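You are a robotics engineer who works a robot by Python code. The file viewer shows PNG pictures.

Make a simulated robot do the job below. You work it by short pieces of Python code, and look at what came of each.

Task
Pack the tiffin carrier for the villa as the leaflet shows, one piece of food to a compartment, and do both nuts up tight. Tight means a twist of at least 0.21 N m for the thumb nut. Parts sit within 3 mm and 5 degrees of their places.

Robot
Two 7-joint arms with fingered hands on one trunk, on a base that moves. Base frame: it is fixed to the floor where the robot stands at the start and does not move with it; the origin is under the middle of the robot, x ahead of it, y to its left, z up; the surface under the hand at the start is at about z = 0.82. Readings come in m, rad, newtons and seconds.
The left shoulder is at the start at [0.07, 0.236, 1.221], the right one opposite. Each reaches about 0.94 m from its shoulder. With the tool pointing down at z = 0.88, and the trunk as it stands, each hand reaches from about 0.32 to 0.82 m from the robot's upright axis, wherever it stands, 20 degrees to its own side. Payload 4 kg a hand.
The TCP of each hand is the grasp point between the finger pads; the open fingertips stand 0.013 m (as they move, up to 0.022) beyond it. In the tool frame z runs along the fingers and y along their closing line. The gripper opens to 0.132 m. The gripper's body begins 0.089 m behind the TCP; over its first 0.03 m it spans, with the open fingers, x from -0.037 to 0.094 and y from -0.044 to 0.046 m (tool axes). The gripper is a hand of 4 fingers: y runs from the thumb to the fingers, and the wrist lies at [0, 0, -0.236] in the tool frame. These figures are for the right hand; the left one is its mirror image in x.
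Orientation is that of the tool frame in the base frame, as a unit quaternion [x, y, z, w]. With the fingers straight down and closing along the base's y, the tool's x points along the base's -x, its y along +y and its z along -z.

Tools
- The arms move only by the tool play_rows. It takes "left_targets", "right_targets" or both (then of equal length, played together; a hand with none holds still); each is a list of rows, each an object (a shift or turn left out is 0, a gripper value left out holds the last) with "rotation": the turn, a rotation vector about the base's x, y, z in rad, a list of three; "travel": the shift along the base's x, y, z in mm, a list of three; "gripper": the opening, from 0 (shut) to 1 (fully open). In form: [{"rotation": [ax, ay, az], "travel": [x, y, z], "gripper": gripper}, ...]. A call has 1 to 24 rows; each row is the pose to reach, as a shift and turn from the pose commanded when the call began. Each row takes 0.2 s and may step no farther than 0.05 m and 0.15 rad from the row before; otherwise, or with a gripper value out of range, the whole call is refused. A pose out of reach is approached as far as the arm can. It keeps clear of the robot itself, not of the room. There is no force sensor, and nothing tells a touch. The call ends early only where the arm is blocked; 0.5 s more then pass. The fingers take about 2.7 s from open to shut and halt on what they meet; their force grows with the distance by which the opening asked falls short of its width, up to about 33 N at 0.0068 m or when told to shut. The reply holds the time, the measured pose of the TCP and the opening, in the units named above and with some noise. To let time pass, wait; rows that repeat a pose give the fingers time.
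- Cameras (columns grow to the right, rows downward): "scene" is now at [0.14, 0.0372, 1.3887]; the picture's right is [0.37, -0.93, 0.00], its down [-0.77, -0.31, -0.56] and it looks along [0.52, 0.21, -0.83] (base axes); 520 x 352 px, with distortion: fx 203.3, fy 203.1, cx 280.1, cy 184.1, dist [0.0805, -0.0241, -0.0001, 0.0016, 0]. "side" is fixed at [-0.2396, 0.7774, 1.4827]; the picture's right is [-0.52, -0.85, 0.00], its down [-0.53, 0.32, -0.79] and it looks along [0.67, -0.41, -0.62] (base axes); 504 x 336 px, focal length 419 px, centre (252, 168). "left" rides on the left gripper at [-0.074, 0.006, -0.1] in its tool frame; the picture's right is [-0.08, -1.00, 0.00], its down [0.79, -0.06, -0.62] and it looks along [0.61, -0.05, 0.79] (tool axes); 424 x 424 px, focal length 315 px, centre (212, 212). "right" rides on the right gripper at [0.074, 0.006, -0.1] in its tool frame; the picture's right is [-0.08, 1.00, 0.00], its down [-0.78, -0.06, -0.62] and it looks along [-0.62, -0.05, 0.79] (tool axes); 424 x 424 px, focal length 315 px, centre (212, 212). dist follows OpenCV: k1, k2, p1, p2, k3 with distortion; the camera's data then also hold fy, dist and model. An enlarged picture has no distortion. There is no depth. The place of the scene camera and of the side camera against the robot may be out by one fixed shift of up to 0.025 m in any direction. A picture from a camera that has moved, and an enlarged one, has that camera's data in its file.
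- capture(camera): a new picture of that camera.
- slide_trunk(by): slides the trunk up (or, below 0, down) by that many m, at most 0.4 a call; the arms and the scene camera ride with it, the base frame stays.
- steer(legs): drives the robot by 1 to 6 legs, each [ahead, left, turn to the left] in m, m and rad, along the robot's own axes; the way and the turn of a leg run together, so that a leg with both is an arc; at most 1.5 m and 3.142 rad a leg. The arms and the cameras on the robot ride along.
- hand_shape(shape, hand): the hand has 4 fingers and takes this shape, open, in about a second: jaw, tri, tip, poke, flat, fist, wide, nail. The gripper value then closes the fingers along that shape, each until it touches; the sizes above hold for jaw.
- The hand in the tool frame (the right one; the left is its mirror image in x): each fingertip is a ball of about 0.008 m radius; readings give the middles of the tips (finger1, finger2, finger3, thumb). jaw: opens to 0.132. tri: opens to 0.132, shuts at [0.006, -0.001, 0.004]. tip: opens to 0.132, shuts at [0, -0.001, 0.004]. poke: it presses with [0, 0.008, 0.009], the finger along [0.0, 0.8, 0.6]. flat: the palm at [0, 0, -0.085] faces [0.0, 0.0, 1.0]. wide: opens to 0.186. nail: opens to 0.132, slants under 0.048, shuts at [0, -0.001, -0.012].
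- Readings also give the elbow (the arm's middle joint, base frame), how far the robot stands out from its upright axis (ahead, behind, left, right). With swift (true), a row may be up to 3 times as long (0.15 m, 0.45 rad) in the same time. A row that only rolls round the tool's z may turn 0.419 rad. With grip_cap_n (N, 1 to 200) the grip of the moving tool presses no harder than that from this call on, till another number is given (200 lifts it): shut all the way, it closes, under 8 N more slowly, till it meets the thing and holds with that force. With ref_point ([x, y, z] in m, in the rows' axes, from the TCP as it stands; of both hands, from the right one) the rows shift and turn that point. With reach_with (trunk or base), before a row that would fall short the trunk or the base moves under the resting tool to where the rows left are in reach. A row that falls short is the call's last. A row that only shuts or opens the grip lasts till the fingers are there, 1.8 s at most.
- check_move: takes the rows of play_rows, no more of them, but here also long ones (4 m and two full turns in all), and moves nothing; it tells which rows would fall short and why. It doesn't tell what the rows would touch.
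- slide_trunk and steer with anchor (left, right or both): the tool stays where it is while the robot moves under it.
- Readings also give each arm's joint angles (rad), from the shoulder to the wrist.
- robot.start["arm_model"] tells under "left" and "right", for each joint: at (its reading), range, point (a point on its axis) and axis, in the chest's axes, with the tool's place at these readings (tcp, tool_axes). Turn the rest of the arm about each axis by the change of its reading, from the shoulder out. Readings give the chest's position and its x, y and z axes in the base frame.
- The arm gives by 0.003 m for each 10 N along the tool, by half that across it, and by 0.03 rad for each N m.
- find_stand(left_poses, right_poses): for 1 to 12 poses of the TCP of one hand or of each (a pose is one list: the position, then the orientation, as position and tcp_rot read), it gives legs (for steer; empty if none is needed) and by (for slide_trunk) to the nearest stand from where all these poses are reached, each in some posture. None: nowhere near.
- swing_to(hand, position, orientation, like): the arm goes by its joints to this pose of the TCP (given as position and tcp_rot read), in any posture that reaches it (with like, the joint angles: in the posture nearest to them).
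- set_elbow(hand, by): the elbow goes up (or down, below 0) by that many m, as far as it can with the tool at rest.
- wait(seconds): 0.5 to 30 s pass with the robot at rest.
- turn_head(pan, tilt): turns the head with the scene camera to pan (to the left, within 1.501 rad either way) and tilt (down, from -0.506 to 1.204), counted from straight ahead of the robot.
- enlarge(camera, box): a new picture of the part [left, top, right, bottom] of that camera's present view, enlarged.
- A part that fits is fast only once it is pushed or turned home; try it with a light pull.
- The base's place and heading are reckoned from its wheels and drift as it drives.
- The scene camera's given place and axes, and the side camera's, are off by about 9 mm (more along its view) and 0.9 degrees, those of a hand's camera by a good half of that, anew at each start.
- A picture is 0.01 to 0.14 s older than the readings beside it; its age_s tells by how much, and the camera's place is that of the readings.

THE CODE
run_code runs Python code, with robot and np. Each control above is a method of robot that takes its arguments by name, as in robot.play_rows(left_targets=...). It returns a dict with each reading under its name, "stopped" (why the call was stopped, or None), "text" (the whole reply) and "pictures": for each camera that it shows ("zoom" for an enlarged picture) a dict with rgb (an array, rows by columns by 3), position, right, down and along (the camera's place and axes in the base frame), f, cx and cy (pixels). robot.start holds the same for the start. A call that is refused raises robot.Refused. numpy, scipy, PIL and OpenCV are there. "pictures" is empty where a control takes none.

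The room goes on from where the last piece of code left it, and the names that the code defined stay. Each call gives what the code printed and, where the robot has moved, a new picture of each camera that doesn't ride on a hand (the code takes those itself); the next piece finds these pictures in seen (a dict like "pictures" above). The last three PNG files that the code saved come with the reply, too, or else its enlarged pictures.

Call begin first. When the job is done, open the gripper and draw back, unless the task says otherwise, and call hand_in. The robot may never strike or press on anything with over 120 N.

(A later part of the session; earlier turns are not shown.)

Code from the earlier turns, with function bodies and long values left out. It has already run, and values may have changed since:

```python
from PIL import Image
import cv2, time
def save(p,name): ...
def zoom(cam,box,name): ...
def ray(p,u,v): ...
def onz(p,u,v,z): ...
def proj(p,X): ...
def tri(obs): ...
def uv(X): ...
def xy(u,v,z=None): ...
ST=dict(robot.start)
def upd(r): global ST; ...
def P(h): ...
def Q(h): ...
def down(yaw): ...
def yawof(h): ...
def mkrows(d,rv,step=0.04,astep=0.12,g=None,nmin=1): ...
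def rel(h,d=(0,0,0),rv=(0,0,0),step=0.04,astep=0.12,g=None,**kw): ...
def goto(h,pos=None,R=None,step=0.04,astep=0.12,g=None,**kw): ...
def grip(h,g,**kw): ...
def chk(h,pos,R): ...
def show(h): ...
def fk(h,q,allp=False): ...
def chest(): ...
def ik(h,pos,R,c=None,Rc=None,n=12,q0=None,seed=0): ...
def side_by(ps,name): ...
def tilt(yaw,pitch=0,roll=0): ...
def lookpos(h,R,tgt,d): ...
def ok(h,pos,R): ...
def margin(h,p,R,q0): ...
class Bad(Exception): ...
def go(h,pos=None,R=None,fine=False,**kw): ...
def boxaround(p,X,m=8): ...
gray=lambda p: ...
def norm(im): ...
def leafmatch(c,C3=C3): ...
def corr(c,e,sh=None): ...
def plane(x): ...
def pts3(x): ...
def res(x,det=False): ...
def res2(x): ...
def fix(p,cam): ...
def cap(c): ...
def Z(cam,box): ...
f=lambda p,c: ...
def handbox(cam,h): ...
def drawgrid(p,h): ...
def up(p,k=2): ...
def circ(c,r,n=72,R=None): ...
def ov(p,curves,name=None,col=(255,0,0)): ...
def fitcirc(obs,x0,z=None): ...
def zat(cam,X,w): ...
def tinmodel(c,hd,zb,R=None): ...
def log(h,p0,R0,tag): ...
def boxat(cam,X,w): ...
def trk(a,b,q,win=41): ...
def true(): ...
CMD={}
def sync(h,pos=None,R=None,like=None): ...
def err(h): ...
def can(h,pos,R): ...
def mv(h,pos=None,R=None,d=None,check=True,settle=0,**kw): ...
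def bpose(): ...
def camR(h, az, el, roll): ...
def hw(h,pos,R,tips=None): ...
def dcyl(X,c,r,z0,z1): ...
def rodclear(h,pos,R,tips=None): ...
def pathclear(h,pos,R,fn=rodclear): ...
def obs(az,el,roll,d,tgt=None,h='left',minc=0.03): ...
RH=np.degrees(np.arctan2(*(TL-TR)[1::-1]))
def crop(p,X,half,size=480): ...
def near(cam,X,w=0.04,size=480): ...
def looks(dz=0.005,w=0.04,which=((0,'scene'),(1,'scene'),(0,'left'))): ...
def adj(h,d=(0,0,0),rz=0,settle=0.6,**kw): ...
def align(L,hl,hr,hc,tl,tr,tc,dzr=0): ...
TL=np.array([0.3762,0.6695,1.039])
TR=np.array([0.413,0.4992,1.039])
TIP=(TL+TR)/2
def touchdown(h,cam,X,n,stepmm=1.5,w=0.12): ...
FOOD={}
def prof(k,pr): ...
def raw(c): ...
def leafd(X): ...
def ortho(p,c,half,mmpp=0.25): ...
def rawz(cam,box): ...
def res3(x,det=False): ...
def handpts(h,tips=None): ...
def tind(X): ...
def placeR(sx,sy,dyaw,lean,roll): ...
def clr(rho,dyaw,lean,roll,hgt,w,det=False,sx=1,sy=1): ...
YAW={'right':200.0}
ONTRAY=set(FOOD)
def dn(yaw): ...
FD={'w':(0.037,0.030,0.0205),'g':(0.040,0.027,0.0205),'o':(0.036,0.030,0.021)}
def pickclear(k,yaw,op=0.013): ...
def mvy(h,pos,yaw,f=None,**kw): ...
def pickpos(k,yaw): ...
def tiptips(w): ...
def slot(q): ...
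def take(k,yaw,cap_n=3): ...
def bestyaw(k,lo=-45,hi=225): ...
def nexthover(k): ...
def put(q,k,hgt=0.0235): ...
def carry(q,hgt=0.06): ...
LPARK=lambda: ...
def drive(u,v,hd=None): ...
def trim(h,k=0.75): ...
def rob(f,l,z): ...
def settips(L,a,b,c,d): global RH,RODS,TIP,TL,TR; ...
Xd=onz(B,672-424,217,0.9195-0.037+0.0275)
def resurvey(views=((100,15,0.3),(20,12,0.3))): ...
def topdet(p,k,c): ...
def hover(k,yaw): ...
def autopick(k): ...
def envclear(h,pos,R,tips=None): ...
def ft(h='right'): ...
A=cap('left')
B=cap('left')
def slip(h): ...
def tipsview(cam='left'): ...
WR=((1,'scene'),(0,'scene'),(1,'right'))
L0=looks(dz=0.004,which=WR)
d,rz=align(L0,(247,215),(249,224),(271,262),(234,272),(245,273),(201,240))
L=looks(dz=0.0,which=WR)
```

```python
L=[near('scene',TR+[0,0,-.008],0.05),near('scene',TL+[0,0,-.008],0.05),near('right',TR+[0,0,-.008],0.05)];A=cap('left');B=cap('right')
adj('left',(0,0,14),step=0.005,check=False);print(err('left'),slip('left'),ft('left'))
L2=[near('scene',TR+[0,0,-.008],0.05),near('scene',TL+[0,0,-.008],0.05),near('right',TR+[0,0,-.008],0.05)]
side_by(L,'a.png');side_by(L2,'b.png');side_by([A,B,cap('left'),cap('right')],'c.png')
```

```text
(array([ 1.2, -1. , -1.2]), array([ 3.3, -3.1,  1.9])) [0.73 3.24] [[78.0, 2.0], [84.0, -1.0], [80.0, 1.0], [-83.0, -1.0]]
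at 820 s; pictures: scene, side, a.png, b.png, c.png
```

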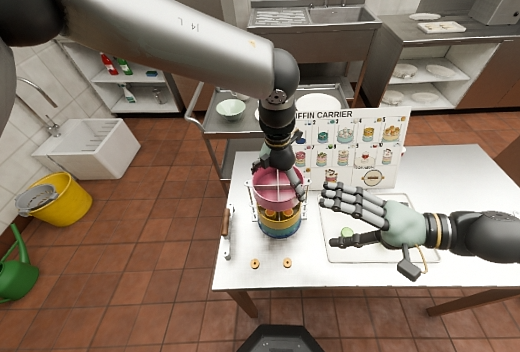

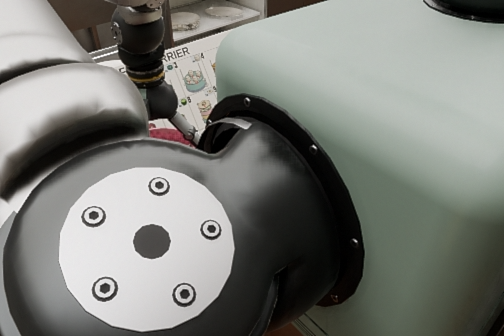

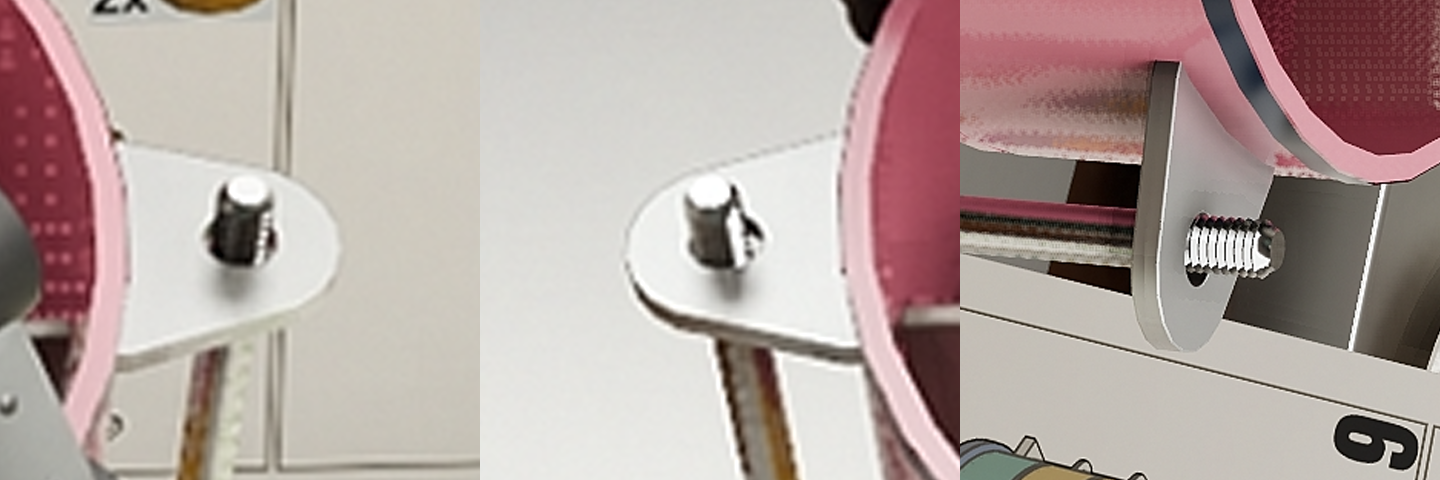

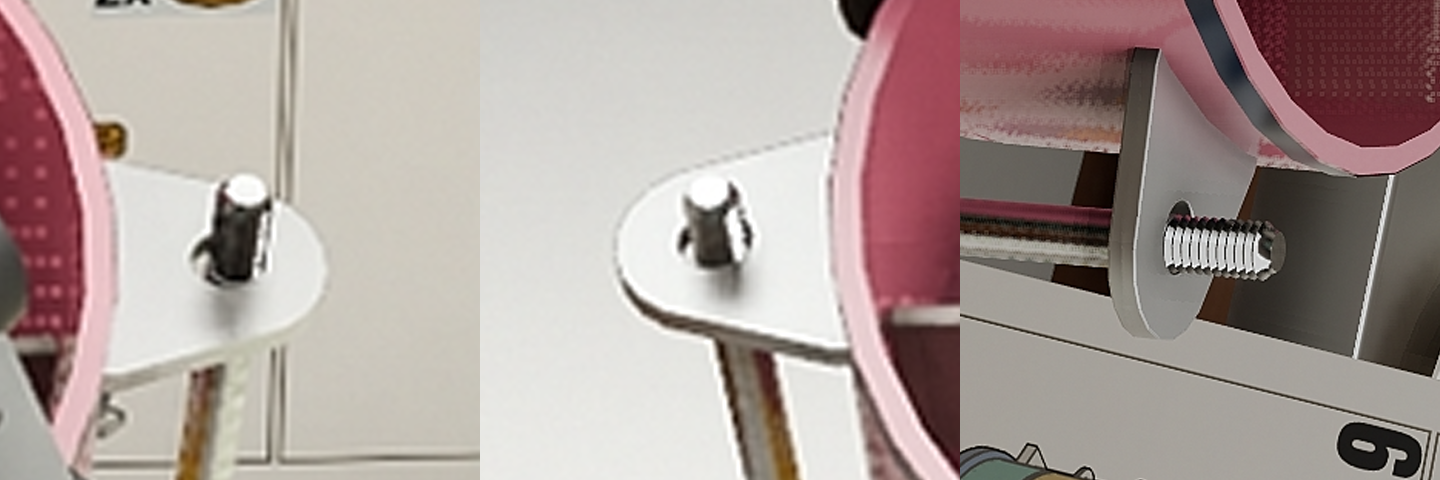

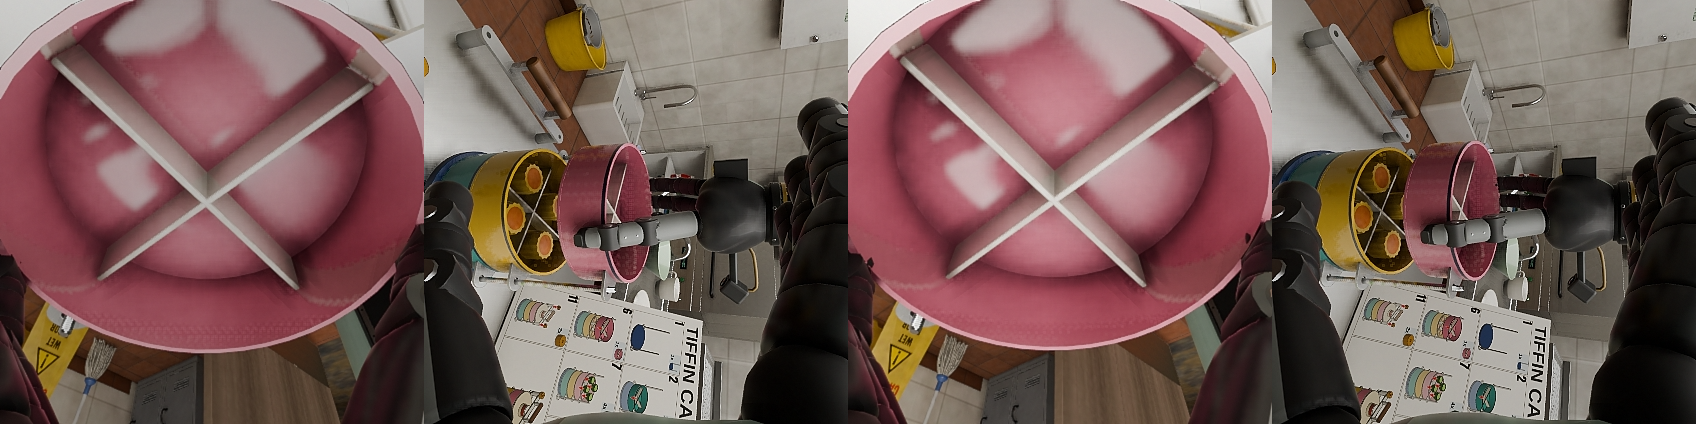

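```python
upd(robot.wait(seconds=0.5));print(CMD['left'][0],err('left'),slip('left'),ST['left_grip_width'])
def creep(h,n,stepmm=1.5,lim=3.0):
    for i in range(n):
        adj(h,(0,0,-stepmm),settle=0.5,check=False);e=err(h);print(round(CMD[h][0][2],4),e,slip(h))
        if e[0][2]>lim: print('held up');return False
    return True
creep('left',5)
L2=[near('scene',TR+[0,0,-.014],0.05),near('scene',TL+[0,0,-.014],0.05),near('right',TR+[0,0,-.014],0.05)]
side_by(L2,'a.png')
```

```text
[0.3973 0.5833 1.024 ] (array([ 1.2, -0.9, -1.2]), array([ 3.8, -1.1,  0. ])) [0.86 3.05] 0.15
1.0225 (array([ 0.3, -1. ,  0.9]), array([ 5.8, -1.7,  0. ])) [1.21 4.26]
1.021 (array([ 0.1, -1. ,  2. ]), array([ 6.3,  0.2, -1.9])) [1.23 4.39]
1.0195 (array([-0.6, -0.9, -0.7]), array([ 1.4, -2.5, -2.5])) [1.16 2.82]
1.018 (array([-0.5, -0.8,  0.5]), array([ 1.4, -2.5, -2.5])) [1.28 2.92]
1.0165 (array([-0.5, -1.7,  0.3]), array([ 1.4, -2.5, -2.5])) [0.87 3.16]
at 825 s; pictures: scene, side, a.png
```

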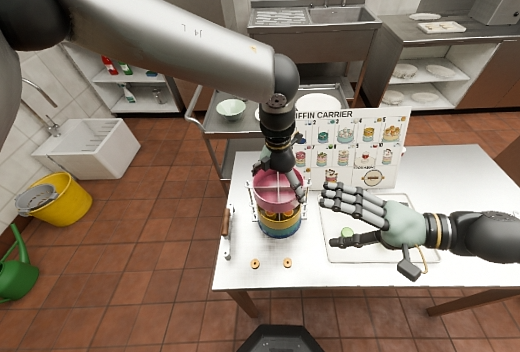

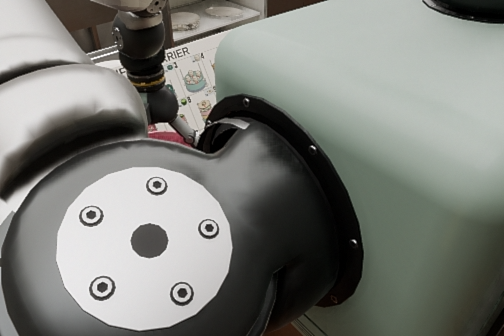

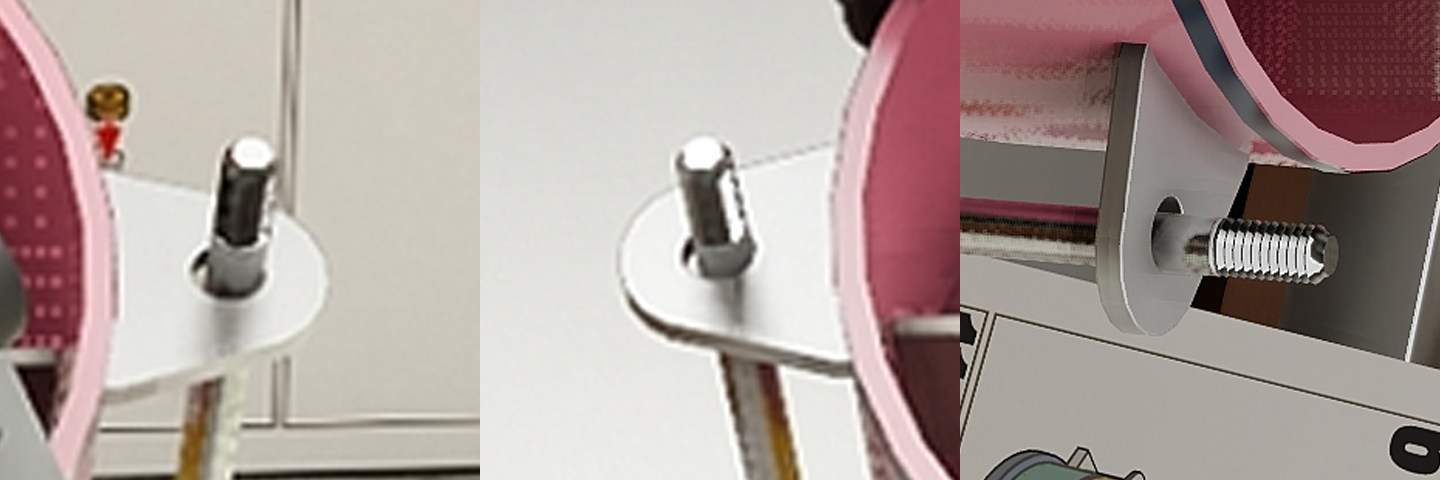

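```python
adj('left',(0.2,-0.7,0))
assert creep('left',10,4.0,3.0)
def touchdown(h,cam,X,n,stepmm=1.5,w=0.12,lag=1.8):
    bx=boxat(cam,X,w);A=Z(cam,bx);q0=proj(A,X)[0];dq=proj(A,np.array(X)+[0,0,-0.001])[0]-q0
    mask=np.zeros(A['rgb'].shape[:2],np.uint8);cv2.circle(mask,tuple(int(a) for a in q0),25,1,-1)
    q=cv2.goodFeaturesToTrack(gray(A),1,0.01,5,mask=mask,blockSize=9)[0,0];qs=q.copy();prev=A;ms=[0]
    for i in range(n):
        adj(h,(0,0,-stepmm),settle=0.5,check=False);B=Z(cam,bx);q=trk(prev,B,q,31)[0];prev=B;m=float((q-qs)@dq/(dq@dq));ms.append(m)
        print(round(CMD[h][0][2],4),'cmd',stepmm*(i+1),'moved',round(m,2),err(h)[0])
        if len(ms)>2 and 2*stepmm-(ms[-1]-ms[-3])>lag: break
        if err(h)[0][2]>3.5: break
    A=dict(A);A['rgb']=cv2.circle(np.ascontiguousarray(A['rgb']).astype(np.uint8).copy(),tuple(int(a) for a in qs),4,(255,0,0),1)
    return A,B
Xd=np.array([*(TIP[:2]-0.072*np.array([np.sin(np.radians(RH-90)),-np.cos(np.radians(RH-90))])),CMD['left'][0][2]-.038+0.0275])
A,B=touchdown('left','right',Xd,8,w=0.08)
side_by([A,B,zat('right',[*TIP[:2],0.93],0.22)],'a.png')
```

```text
1.0125 (array([ 0. , -0.2,  1.2]), array([0. , 0. , 1.9])) [0.99 3.38]
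1.0085 (array([-1.9, -0.5, -0.5]), array([ 2.5,  1.4, -4.4])) [1.1  2.84]
1.0045 (array([-0.1,  0.1, -0.7]), array([ 2.5,  1.4, -4.4])) [1.62 2.2 ]
1.0005 (array([-0.4,  0.3, -0.1]), array([ 2.5,  1.4, -4.4])) [1.29 3.27]
0.9965 (array([ 0. , -0.7,  1.1]), array([ 2.5,  1.4, -4.4])) [1.52 2.75]
0.9925 (array([-0.4, -0.7,  0.5]), array([2.5, 1.3, 0. ])) [1.28 3.29]
0.9885 (array([-1.5,  0. ,  0.6]), array([2.5, 1.3, 0. ])) [1.36 3.24]
0.9845 (array([ 0. , -0.5,  0.7]), array([4.4, 0.8, 0. ])) [1.41 3.29]
0.9805 (array([-0.7, -0.6,  0.6]), array([4.4, 0.8, 0. ])) [1.4  3.33]
0.9765 (array([ 0.7, -2.2,  0.1]), array([2.5, 1.3, 0. ])) [1.45 3.1 ]
0.975 cmd 1.5 moved 1.45 [ 0.1 -0.5 -0.2]
0.9735 cmd 3.0 moved 3.28 [-0.2  0.7 -0.1]
0.972 cmd 4.5 moved 4.68 [ 0.8 -0.8 -0.3]
0.9705 cmd 6.0 moved 5.1 [ 0.9 -0.8  0.7]
0.969 cmd 7.5 moved 6.1 [ 0.8 -0.1  0.8]
0.9675 cmd 9.0 moved 7.7 [-0.8 -0.5  1.4]
0.966 cmd 10.5 moved 10.28 [0.5 0.5 0.1]
0.9645 cmd 12.0 moved 10.6 [0.3 0.4 1.2]
at 845 s; pictures: scene, side, a.png
```

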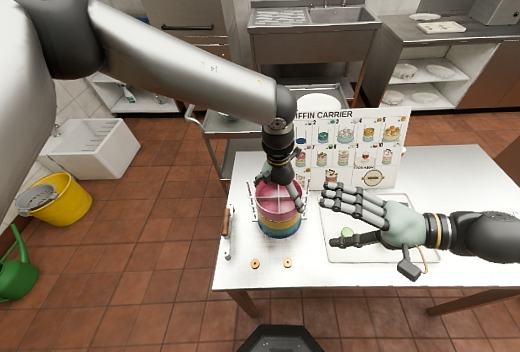

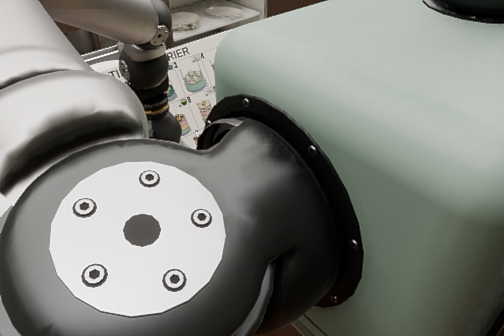

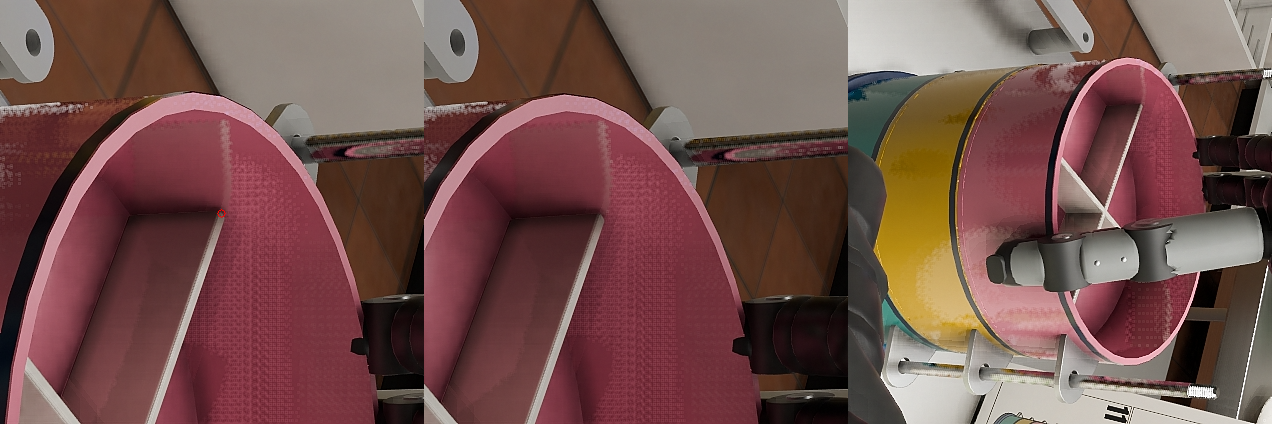

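```python
Xd[2]-=0.0106
A,B=touchdown('left','right',Xd,2,stepmm=1.2,w=0.08)
print(slip('left'),ft('left'))
side_by([up(zat('right',[*TIP[:2],0.92],0.2),2)],'a.png')
```

```text
0.9633 cmd 1.2 moved 0.09 [0.4 0.4 2.3]
0.9621 cmd 2.4 moved 0.01 [-0.2 -0.2  3.8]
[1.2  3.26] [[78.0, 2.0], [84.0, 1.0], [80.0, 1.0], [-83.0, -1.0]]
at 846 s; pictures: scene, side, a.png
```

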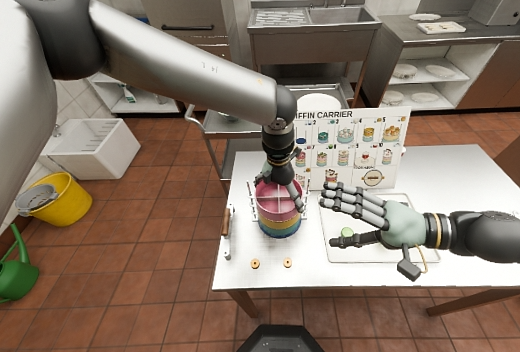

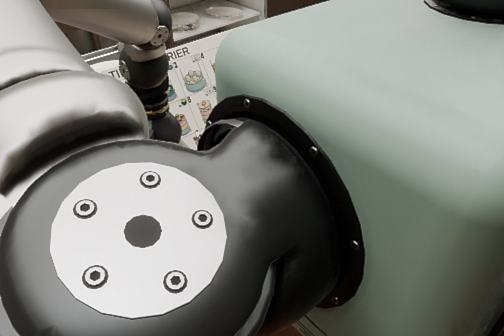

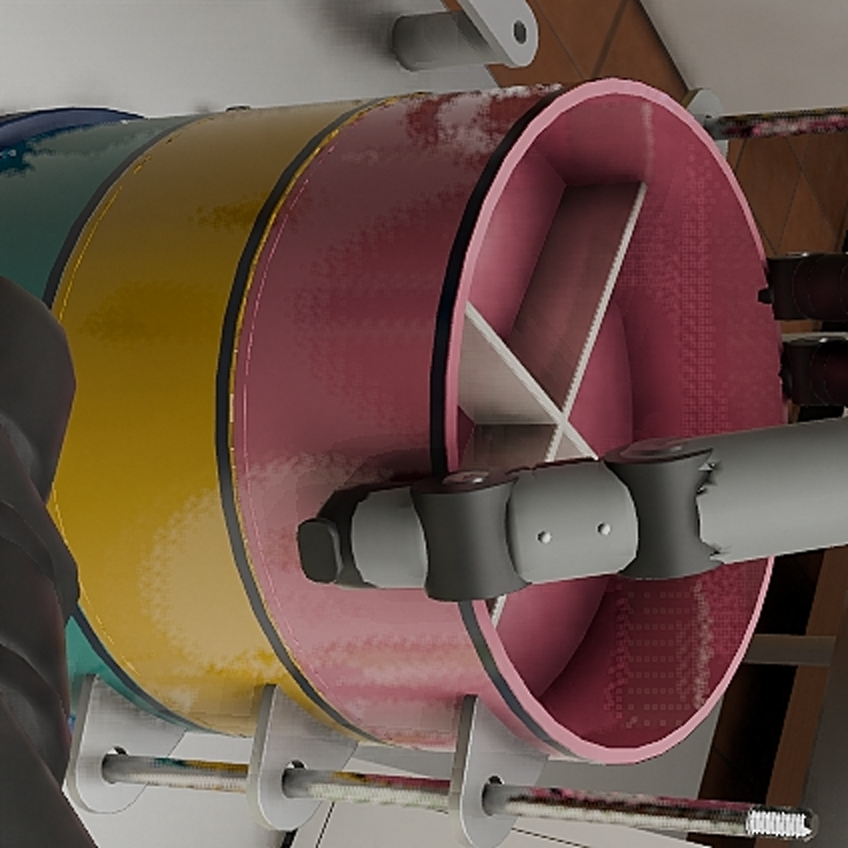

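```python
def onrod(p,u,v,rod):
    o,d=ray(p,u,v);t=(np.array(rod[:2])-o[:2])@d[:2]/(d[:2]@d[:2]);return (o+t*d)[2]
Lq=up(zat('right',[*TIP[:2],0.92],0.2),2)
print('ear z',[round(onrod(Lq,*q,TR),4) for q in [(116,764),(294,780),(496,795),(814,825)]])
adj('left',(0,0,3))
print(grip('left',0.93));upd(robot.wait(seconds=0.5));print(CMD['left'][0])
mv('left',d=[0,0,0.04],step=0.008,settle=0.5);W=[cap('left')]
mv('left',[*CMD['left'][0][:2],1.11],step=0.02)
mvy('left',rob(0.5,0.25,1.15),120,step=0.035)
print(obs(-65,30,-45,0.40,tgt=[*TIP[:2],1.0]))
print(obs(70,20,45,.38,h='right'))
mv('right',xy(0.46,0.28,1.1),down(60));YAW['right']=60
upd(robot.hand_shape(shape='wide',hand='right'))
mvy('right',[TIP[0],TIP[1]-.01,1.08],100,settle=0.8);W.append(cap('right'))
mvy('right',[TIP[0],TIP[1],1.08],200,settle=0.8);W.append(cap('right'))
ZB=0.931;CC=TIP[:2].copy()
W=[up(w,1.5) for w in W];side_by([ov(w,tinmodel(CC,RH,ZB)) for w in W],'a.png')
resurvey()
```

```text
ear z [np.float64(0.874), np.float64(0.9216), np.float64(0.9705), np.float64(1.0388)]
0.1728
[0.3975 0.5826 0.9651]
0.17654696981673798
0.1480040914188557
g1 [[-0.4, -1.6], [0.4, -0.7]]
g2 [[-0.6, -1.6], [0.3, -0.7]]
g3 [[-0.9, -1.6], [0.2, -0.7]]
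g4 [[-0.7, -1.4], [0.1, -0.4]]
at 884 s; pictures: scene, side, a.png
```

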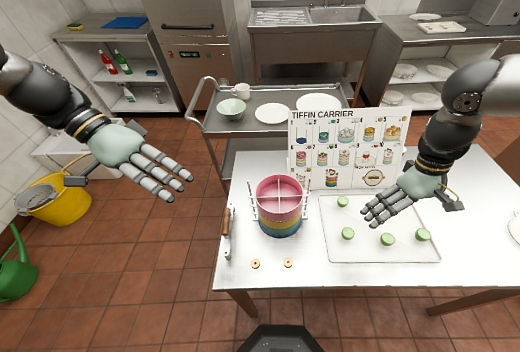

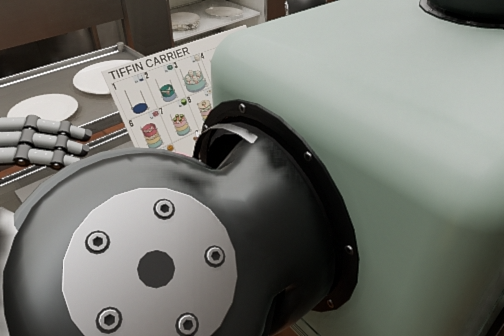

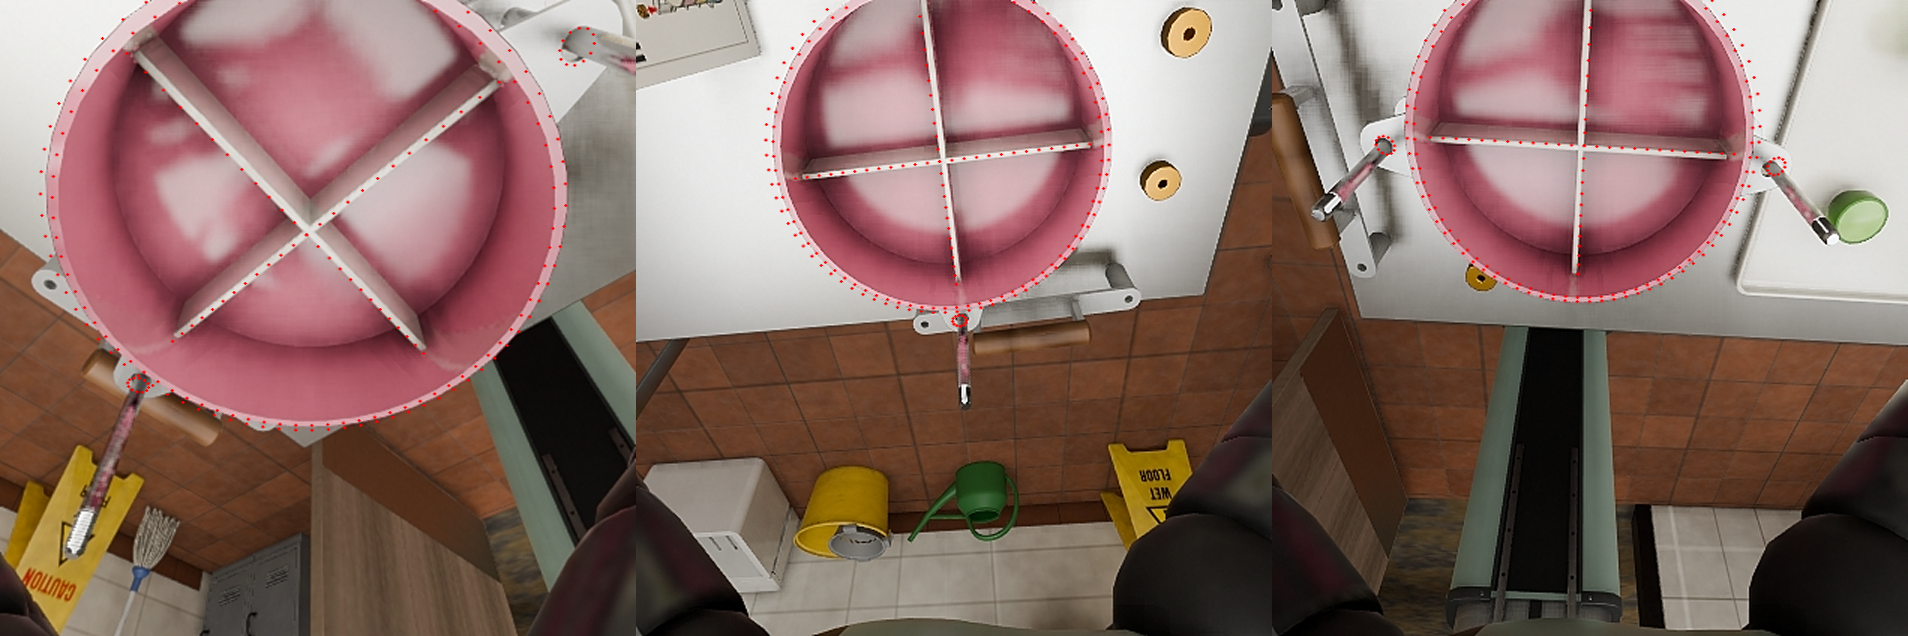

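```python
print(tri([(W[0],310,226),(W[1],306,160),(W[2],309,146)]))
ZB=0.9285
a=onz(W[1],306,160,ZB+.0275);b=onz(W[2],309,146,ZB+.0275);print(a,b);CC=(a+b)[:2]/2;print(CC)
upd(robot.hand_shape(shape='tip',hand='right'))
T=autopick('g3');c=carry((1,1))
side_by([T[1],T[2],ov(up(c,1.5),tinmodel(CC,RH,ZB))],'a.png')
```

```text
(array([0.3941, 0.5858, 0.9521]), [0.0016, 0.0011, 0.001])
[0.3944 0.5857 0.956 ] [0.3943 0.5864 0.956 ]
[0.3943 0.586 ]
g3 best (np.float64(0.0658496887910264), 50)
seen off [-1.2  0.4  0. ] (array([0.9, 0.8, 0.9]), array([ 1.2, -0.4, -0.9]))
g3 w 0.0361 0.0361 [[93.0, -4.0], [26.0, 6.0], [91.0, -4.0], [-28.0, 4.0]] (array([ 0.7, -1.9,  0.8]), array([ 1.2, -0.4, -0.9]))
clear 0.0069
0.0361 [[93.0, -4.0], [25.0, 4.0], [91.0, -4.0], [-28.0, 4.0]] (array([0.8, 1.2, 0. ]), array([ 0.1, -2.8, -2.1]))
at 912 s; pictures: scene, side, a.png
```

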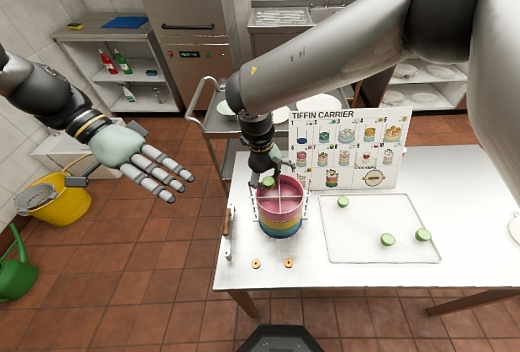

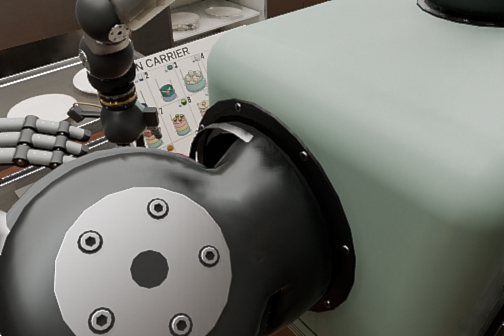

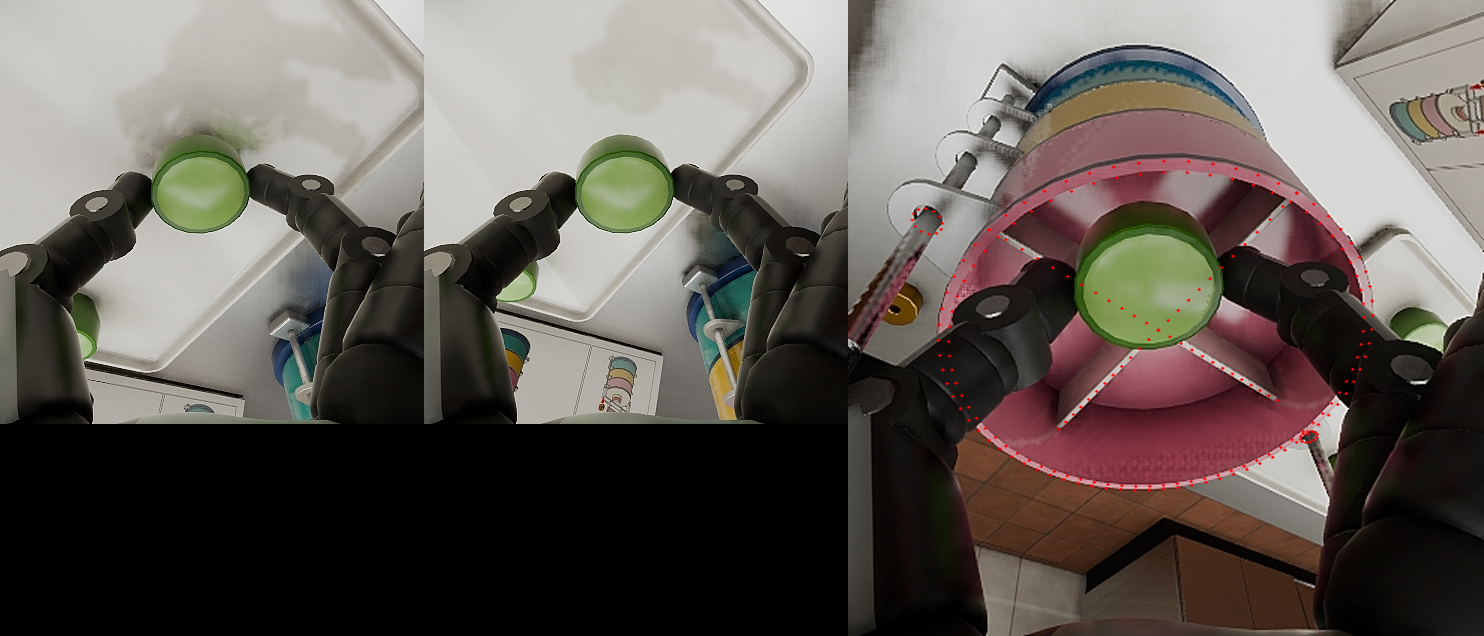

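```python
FD['g']=(0.039,0.027,0.0205)
U=put((1,1),'g3',0.0245);T=autopick('g2');c=carry((-1,1))
side_by(U,'a.png');side_by([T[1],T[2],ov(up(c,1.5),tinmodel(CC,RH,ZB))],'b.png')
```

```text
down [ 0.8  -0.15 -0.8 ] (array([ 0.7,  0.6, -0.6]), array([ 0.1, -2.9, -3.9])) 0.0355 [[93.0, -4.0], [26.0, 6.0], [91.0, -4.0], [-26.0, 3.0]]
open 0.0416 [[93.0, -4.0], [29.0, 5.0], [91.0, -4.0], [-30.0, 2.0]]
g2 best (np.float64(0.08939869561175494), 110)
seen off [-1.4 -0.1  0. ] (array([-0.7,  0.2, -1.2]), array([ 4.1, -0.3,  2.2]))
g2 w 0.0346 0.0348 [[94.0, -5.0], [25.0, 6.0], [96.0, -6.0], [-28.0, 3.0]] (array([ 0.1, -0.6, -0.1]), array([ 4. , -0.4,  0.6]))
clear 0.0057
0.0348 [[94.0, -5.0], [25.0, 6.0], [96.0, -6.0], [-28.0, 3.0]] (array([0.3, 0.8, 0.9]), array([-2. ,  1.7, -3.1]))
at 949 s; pictures: scene, side, a.png, b.png
```

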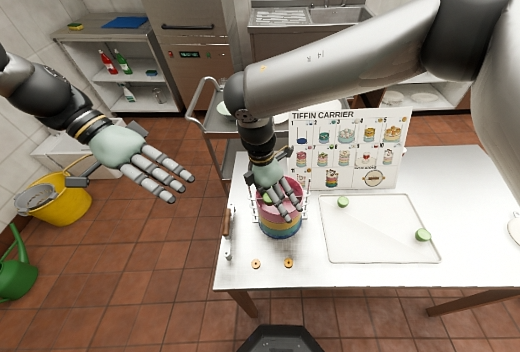

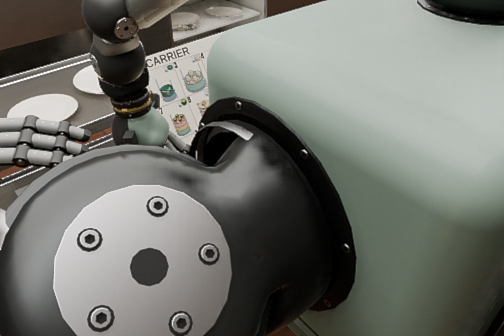

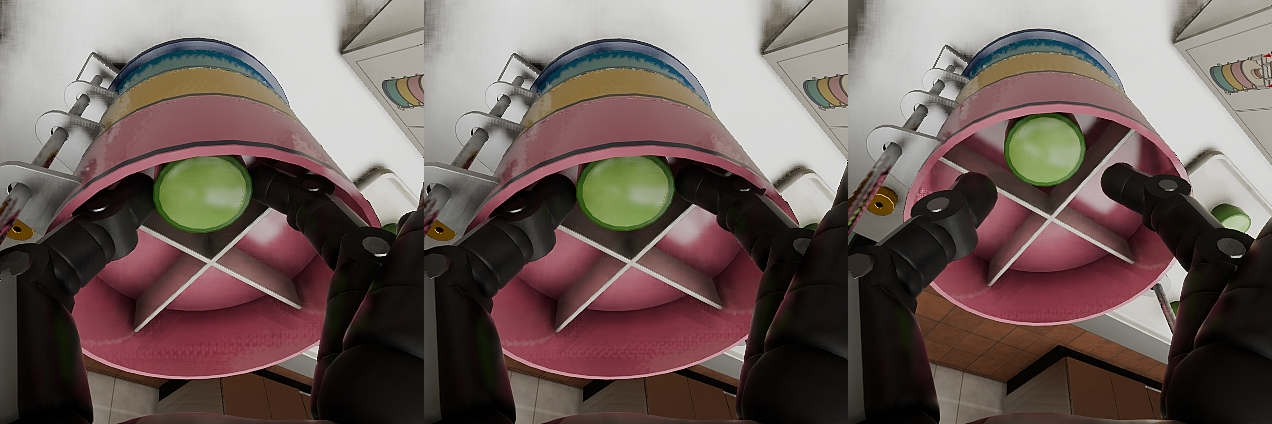

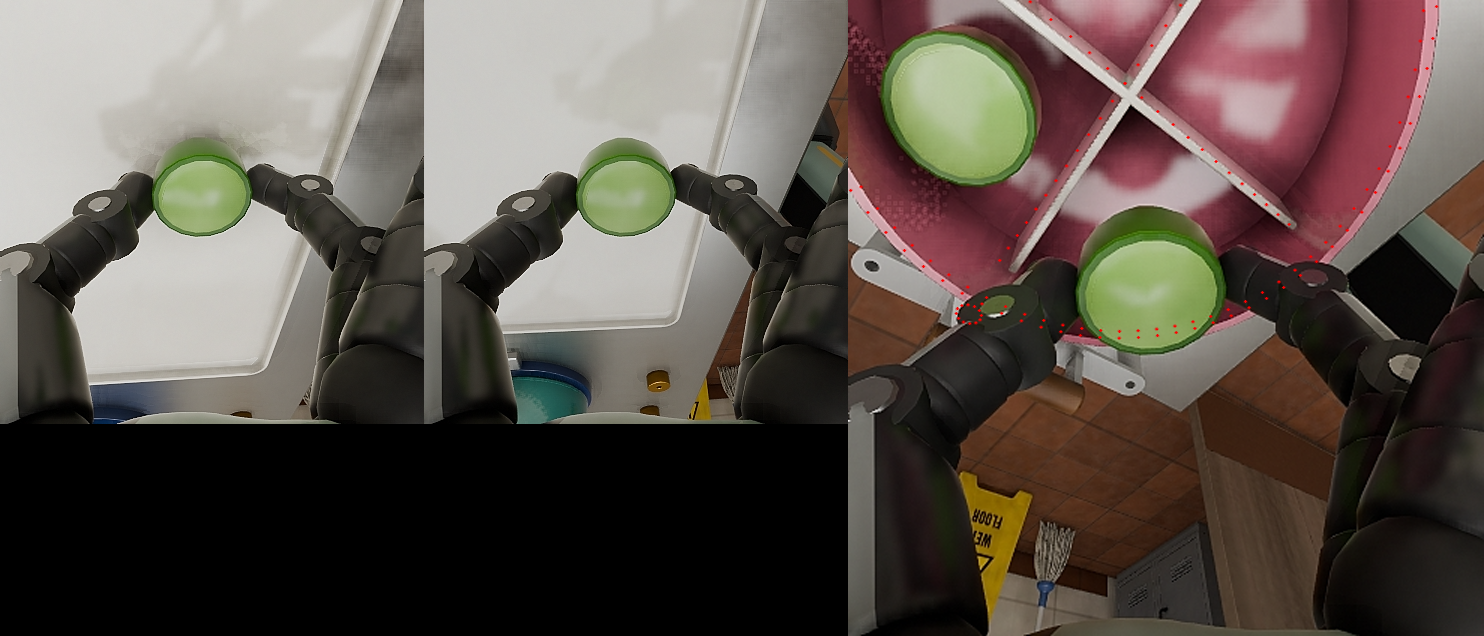

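```python
n=onz(up(c,1.5),282,96,ZB+.0275)[:2];print((n-CC)*1000);CC0=CC.copy();CC=CC+0.75*(n-CC)
U=put((-1,1),'g2',0.0245);CC=CC0+0.4*(n-CC0)
T=autopick('g1');c=carry((-1,-1))
side_by(U,'a.png');side_by([T[1],T[2],ov(up(c,1.5),tinmodel(CC,RH,ZB))],'b.png')
```

```text
[-3.5876  1.0719]
down [0.65 0.55 0.25] (array([0.3, 0.8, 2. ]), array([-0.1,  1.2, -1.2])) 0.035 [[94.0, -5.0], [25.0, 6.0], [96.0, -6.0], [-26.0, 2.0]]
open 0.0424 [[93.0, -4.0], [30.0, 6.0], [96.0, -6.0], [-28.0, 3.0]]
g1 best (np.float64(0.16574926261830172), 35)
mv err right (array([3.5, 3.6, 0.3]), array([-0.4,  3.8,  1.1]))
seen off [-0.1  0.7  0. ] (array([1.6, 1.3, 2.3]), array([-0.4,  3.8,  1.1]))
g1 w 0.0371 0.0365 [[91.0, -4.0], [18.0, 5.0], [91.0, -4.0], [-35.0, 5.0]] (array([-0.2, -0.9, -0.9]), array([-0.4,  3.8,  1.1]))
mv err right (array([-5.1, -2.4,  0.8]), array([0.2, 1.9, 1.1]))
clear 0.0069
0.0364 [[91.0, -4.0], [18.0, 5.0], [91.0, -4.0], [-35.0, 5.0]] (array([-1. ,  0.6,  0. ]), array([ 1.5,  3.9, -6.6]))
at 986 s; pictures: scene, side, a.png, b.png
```

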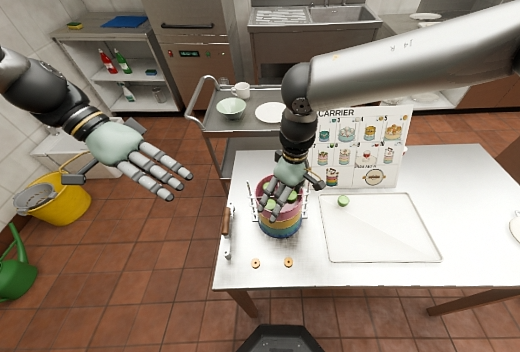

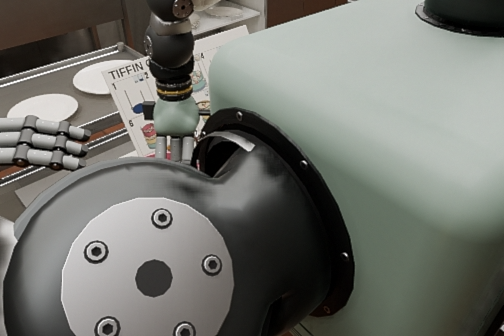

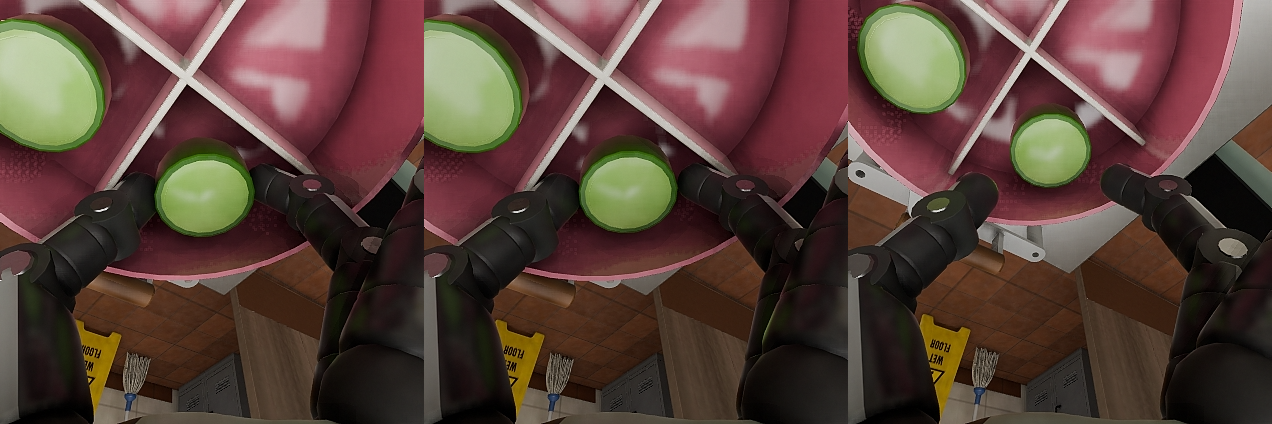

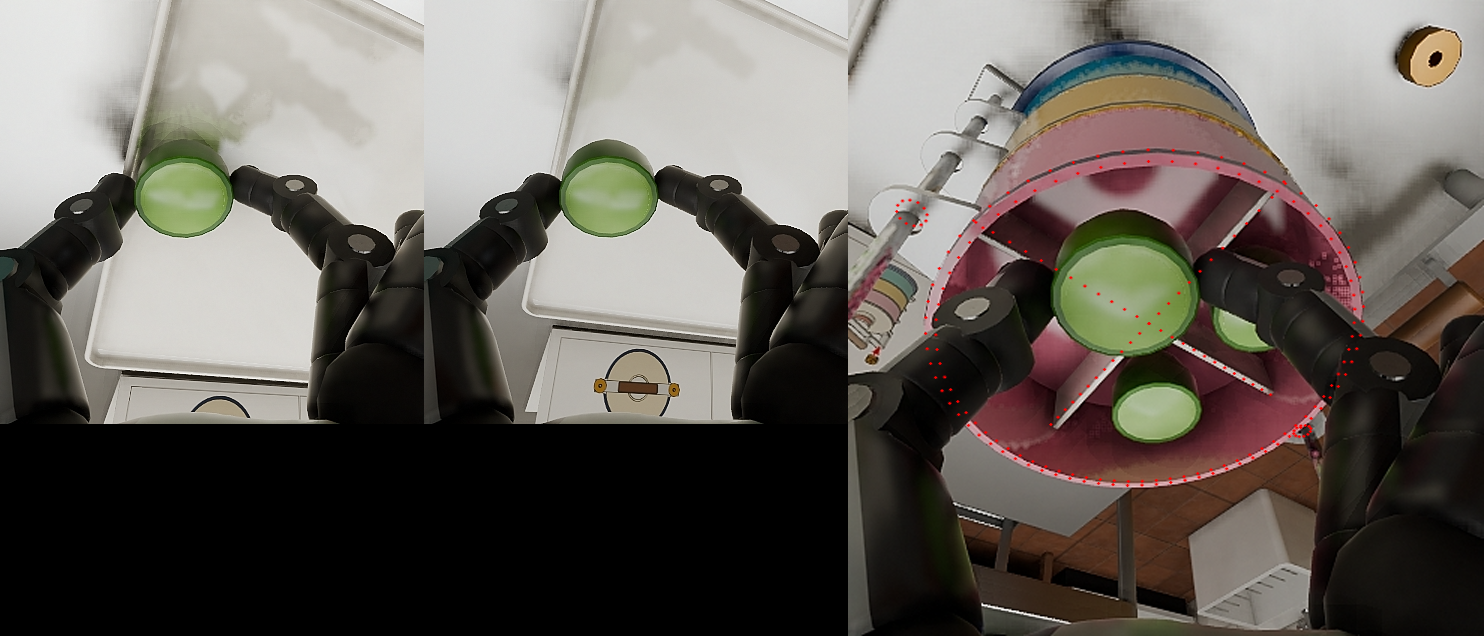

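```python
mv('right',[*CMD['right'][0][:2],1.09],step=0.016)
y=YAW['right'];FOOD['g1'][:2]=xy(0.43,0.2);p=pickpos('g1',y)
mv('right',[p[0],p[1],1.09],step=0.03);mv('right',p+[0,0,0.03],step=0.025,settle=0.5);mv('right',p+[0,0,0.001],step=0.005,settle=0.6)
grip('right',0.056/0.132);upd(robot.wait(seconds=0.7));print(ft());ONTRAY.add('g1')
mv('right',p+[0,0,0.042],step=0.008,settle=0.6);c=cap('right');r=topdet(c,'g1',FOOD['g1']);n=onz(c,*r[0],FOOD['g1'][2]);print((n-FOOD['g1'])*1000);FOOD['g1']=n
side_by([ov(up(zat('scene',[*CC,ZB+.03],0.26),2),tinmodel(CC,RH,ZB)+[circ(TL,.002,12),circ(TR,.002,12)]),c],'a.png')
```

```text
[[100.0, -9.0], [36.0, 4.0], [103.0, -13.0], [-38.0, 4.0]]
[ 4.7306 -1.5194  0.    ]
at 999 s; pictures: scene, side, a.png
```

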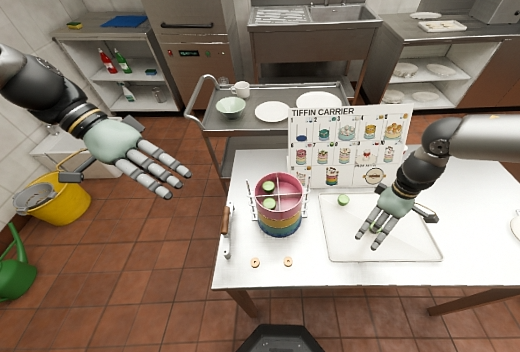

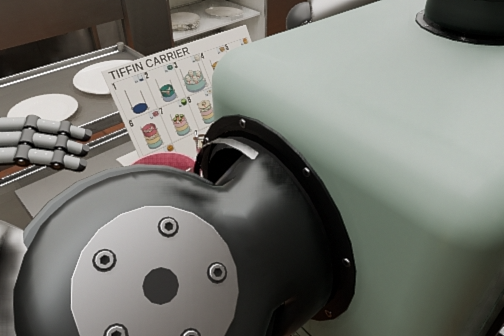

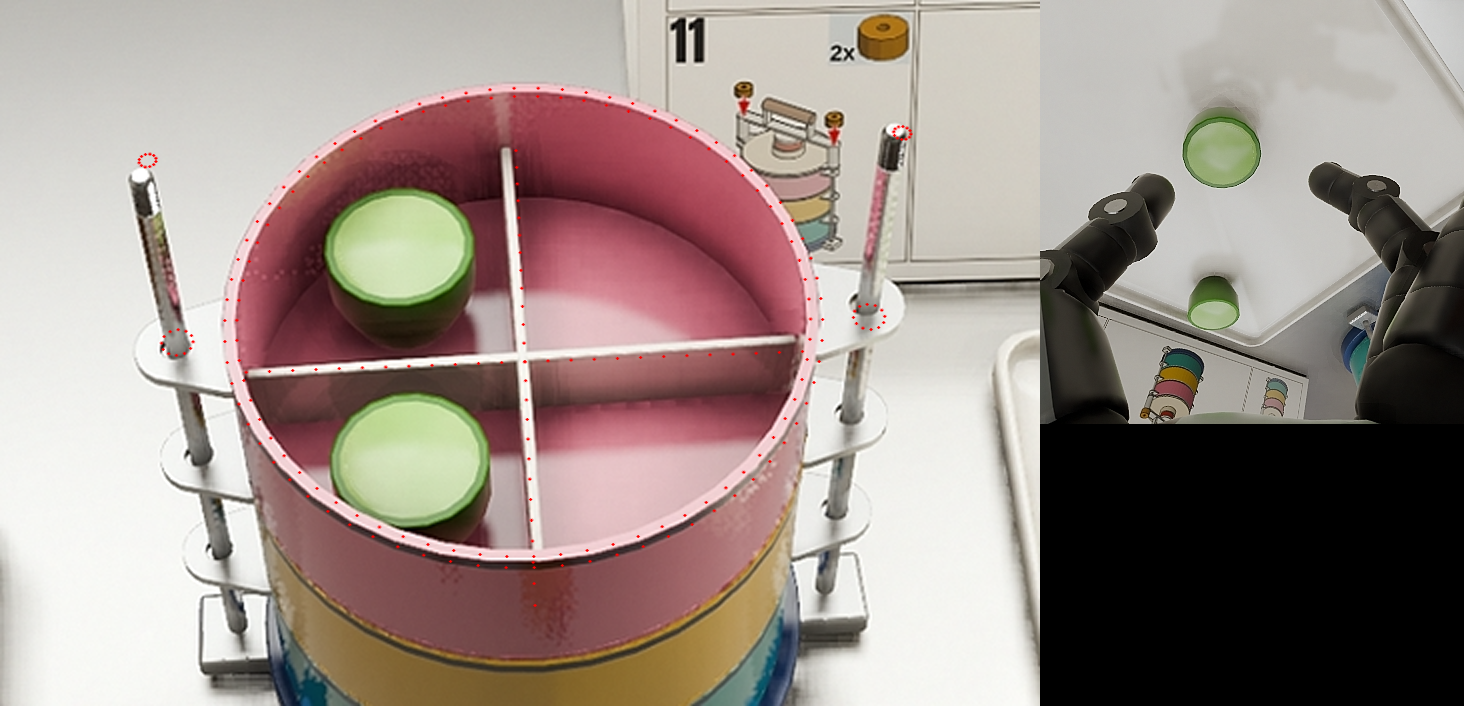

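```python
s2=up(zat('scene',[*CC,ZB+.03],0.26),2)
TL=onz(s2,141,175,1.0383);TR=onz(s2,896,131,1.0383);TIP=(TL+TR)/2;RODS=[TL[:2],TR[:2]]
e1=onz(s2,247,375,ZB+.0275);e2=onz(s2,796,340,ZB+.0275);RH=np.degrees(np.arctan2(*(e1-e2)[1::-1]));print(TL,TR,np.degrees(np.arctan2(*(TL-TR)[1::-1])),RH,onz(s2,521,357,ZB+.0275),CC)
T=take('g1',y);print(ft());c=carry((-1,-1))
side_by([T[1],T[2],ov(up(c,1.5),tinmodel(CC,RH,ZB))],'b.png')
```

```text
[0.3728 0.6717 1.0383] [0.4141 0.5007 1.0383] 103.58302966421226 103.76746262123481 [0.3941 0.5876 0.956 ] [0.3929 0.5865]
g1 w 0.0336 0.0336 [[92.0, -4.0], [25.0, 6.0], [94.0, -5.0], [-28.0, 4.0]] (array([-0.2, -0. ,  1.1]), array([1.8, 3.6, 2.3]))
[[92.0, -4.0], [25.0, 6.0], [94.0, -5.0], [-28.0, 4.0]]
clear 0.0073
0.0335 [[92.0, -4.0], [25.0, 6.0], [94.0, -5.0], [-28.0, 4.0]] (array([-0.6,  0.3, -0.1]), array([ 0.3, -0.6, -2.6]))
at 1017 s; pictures: scene, side, b.png
```

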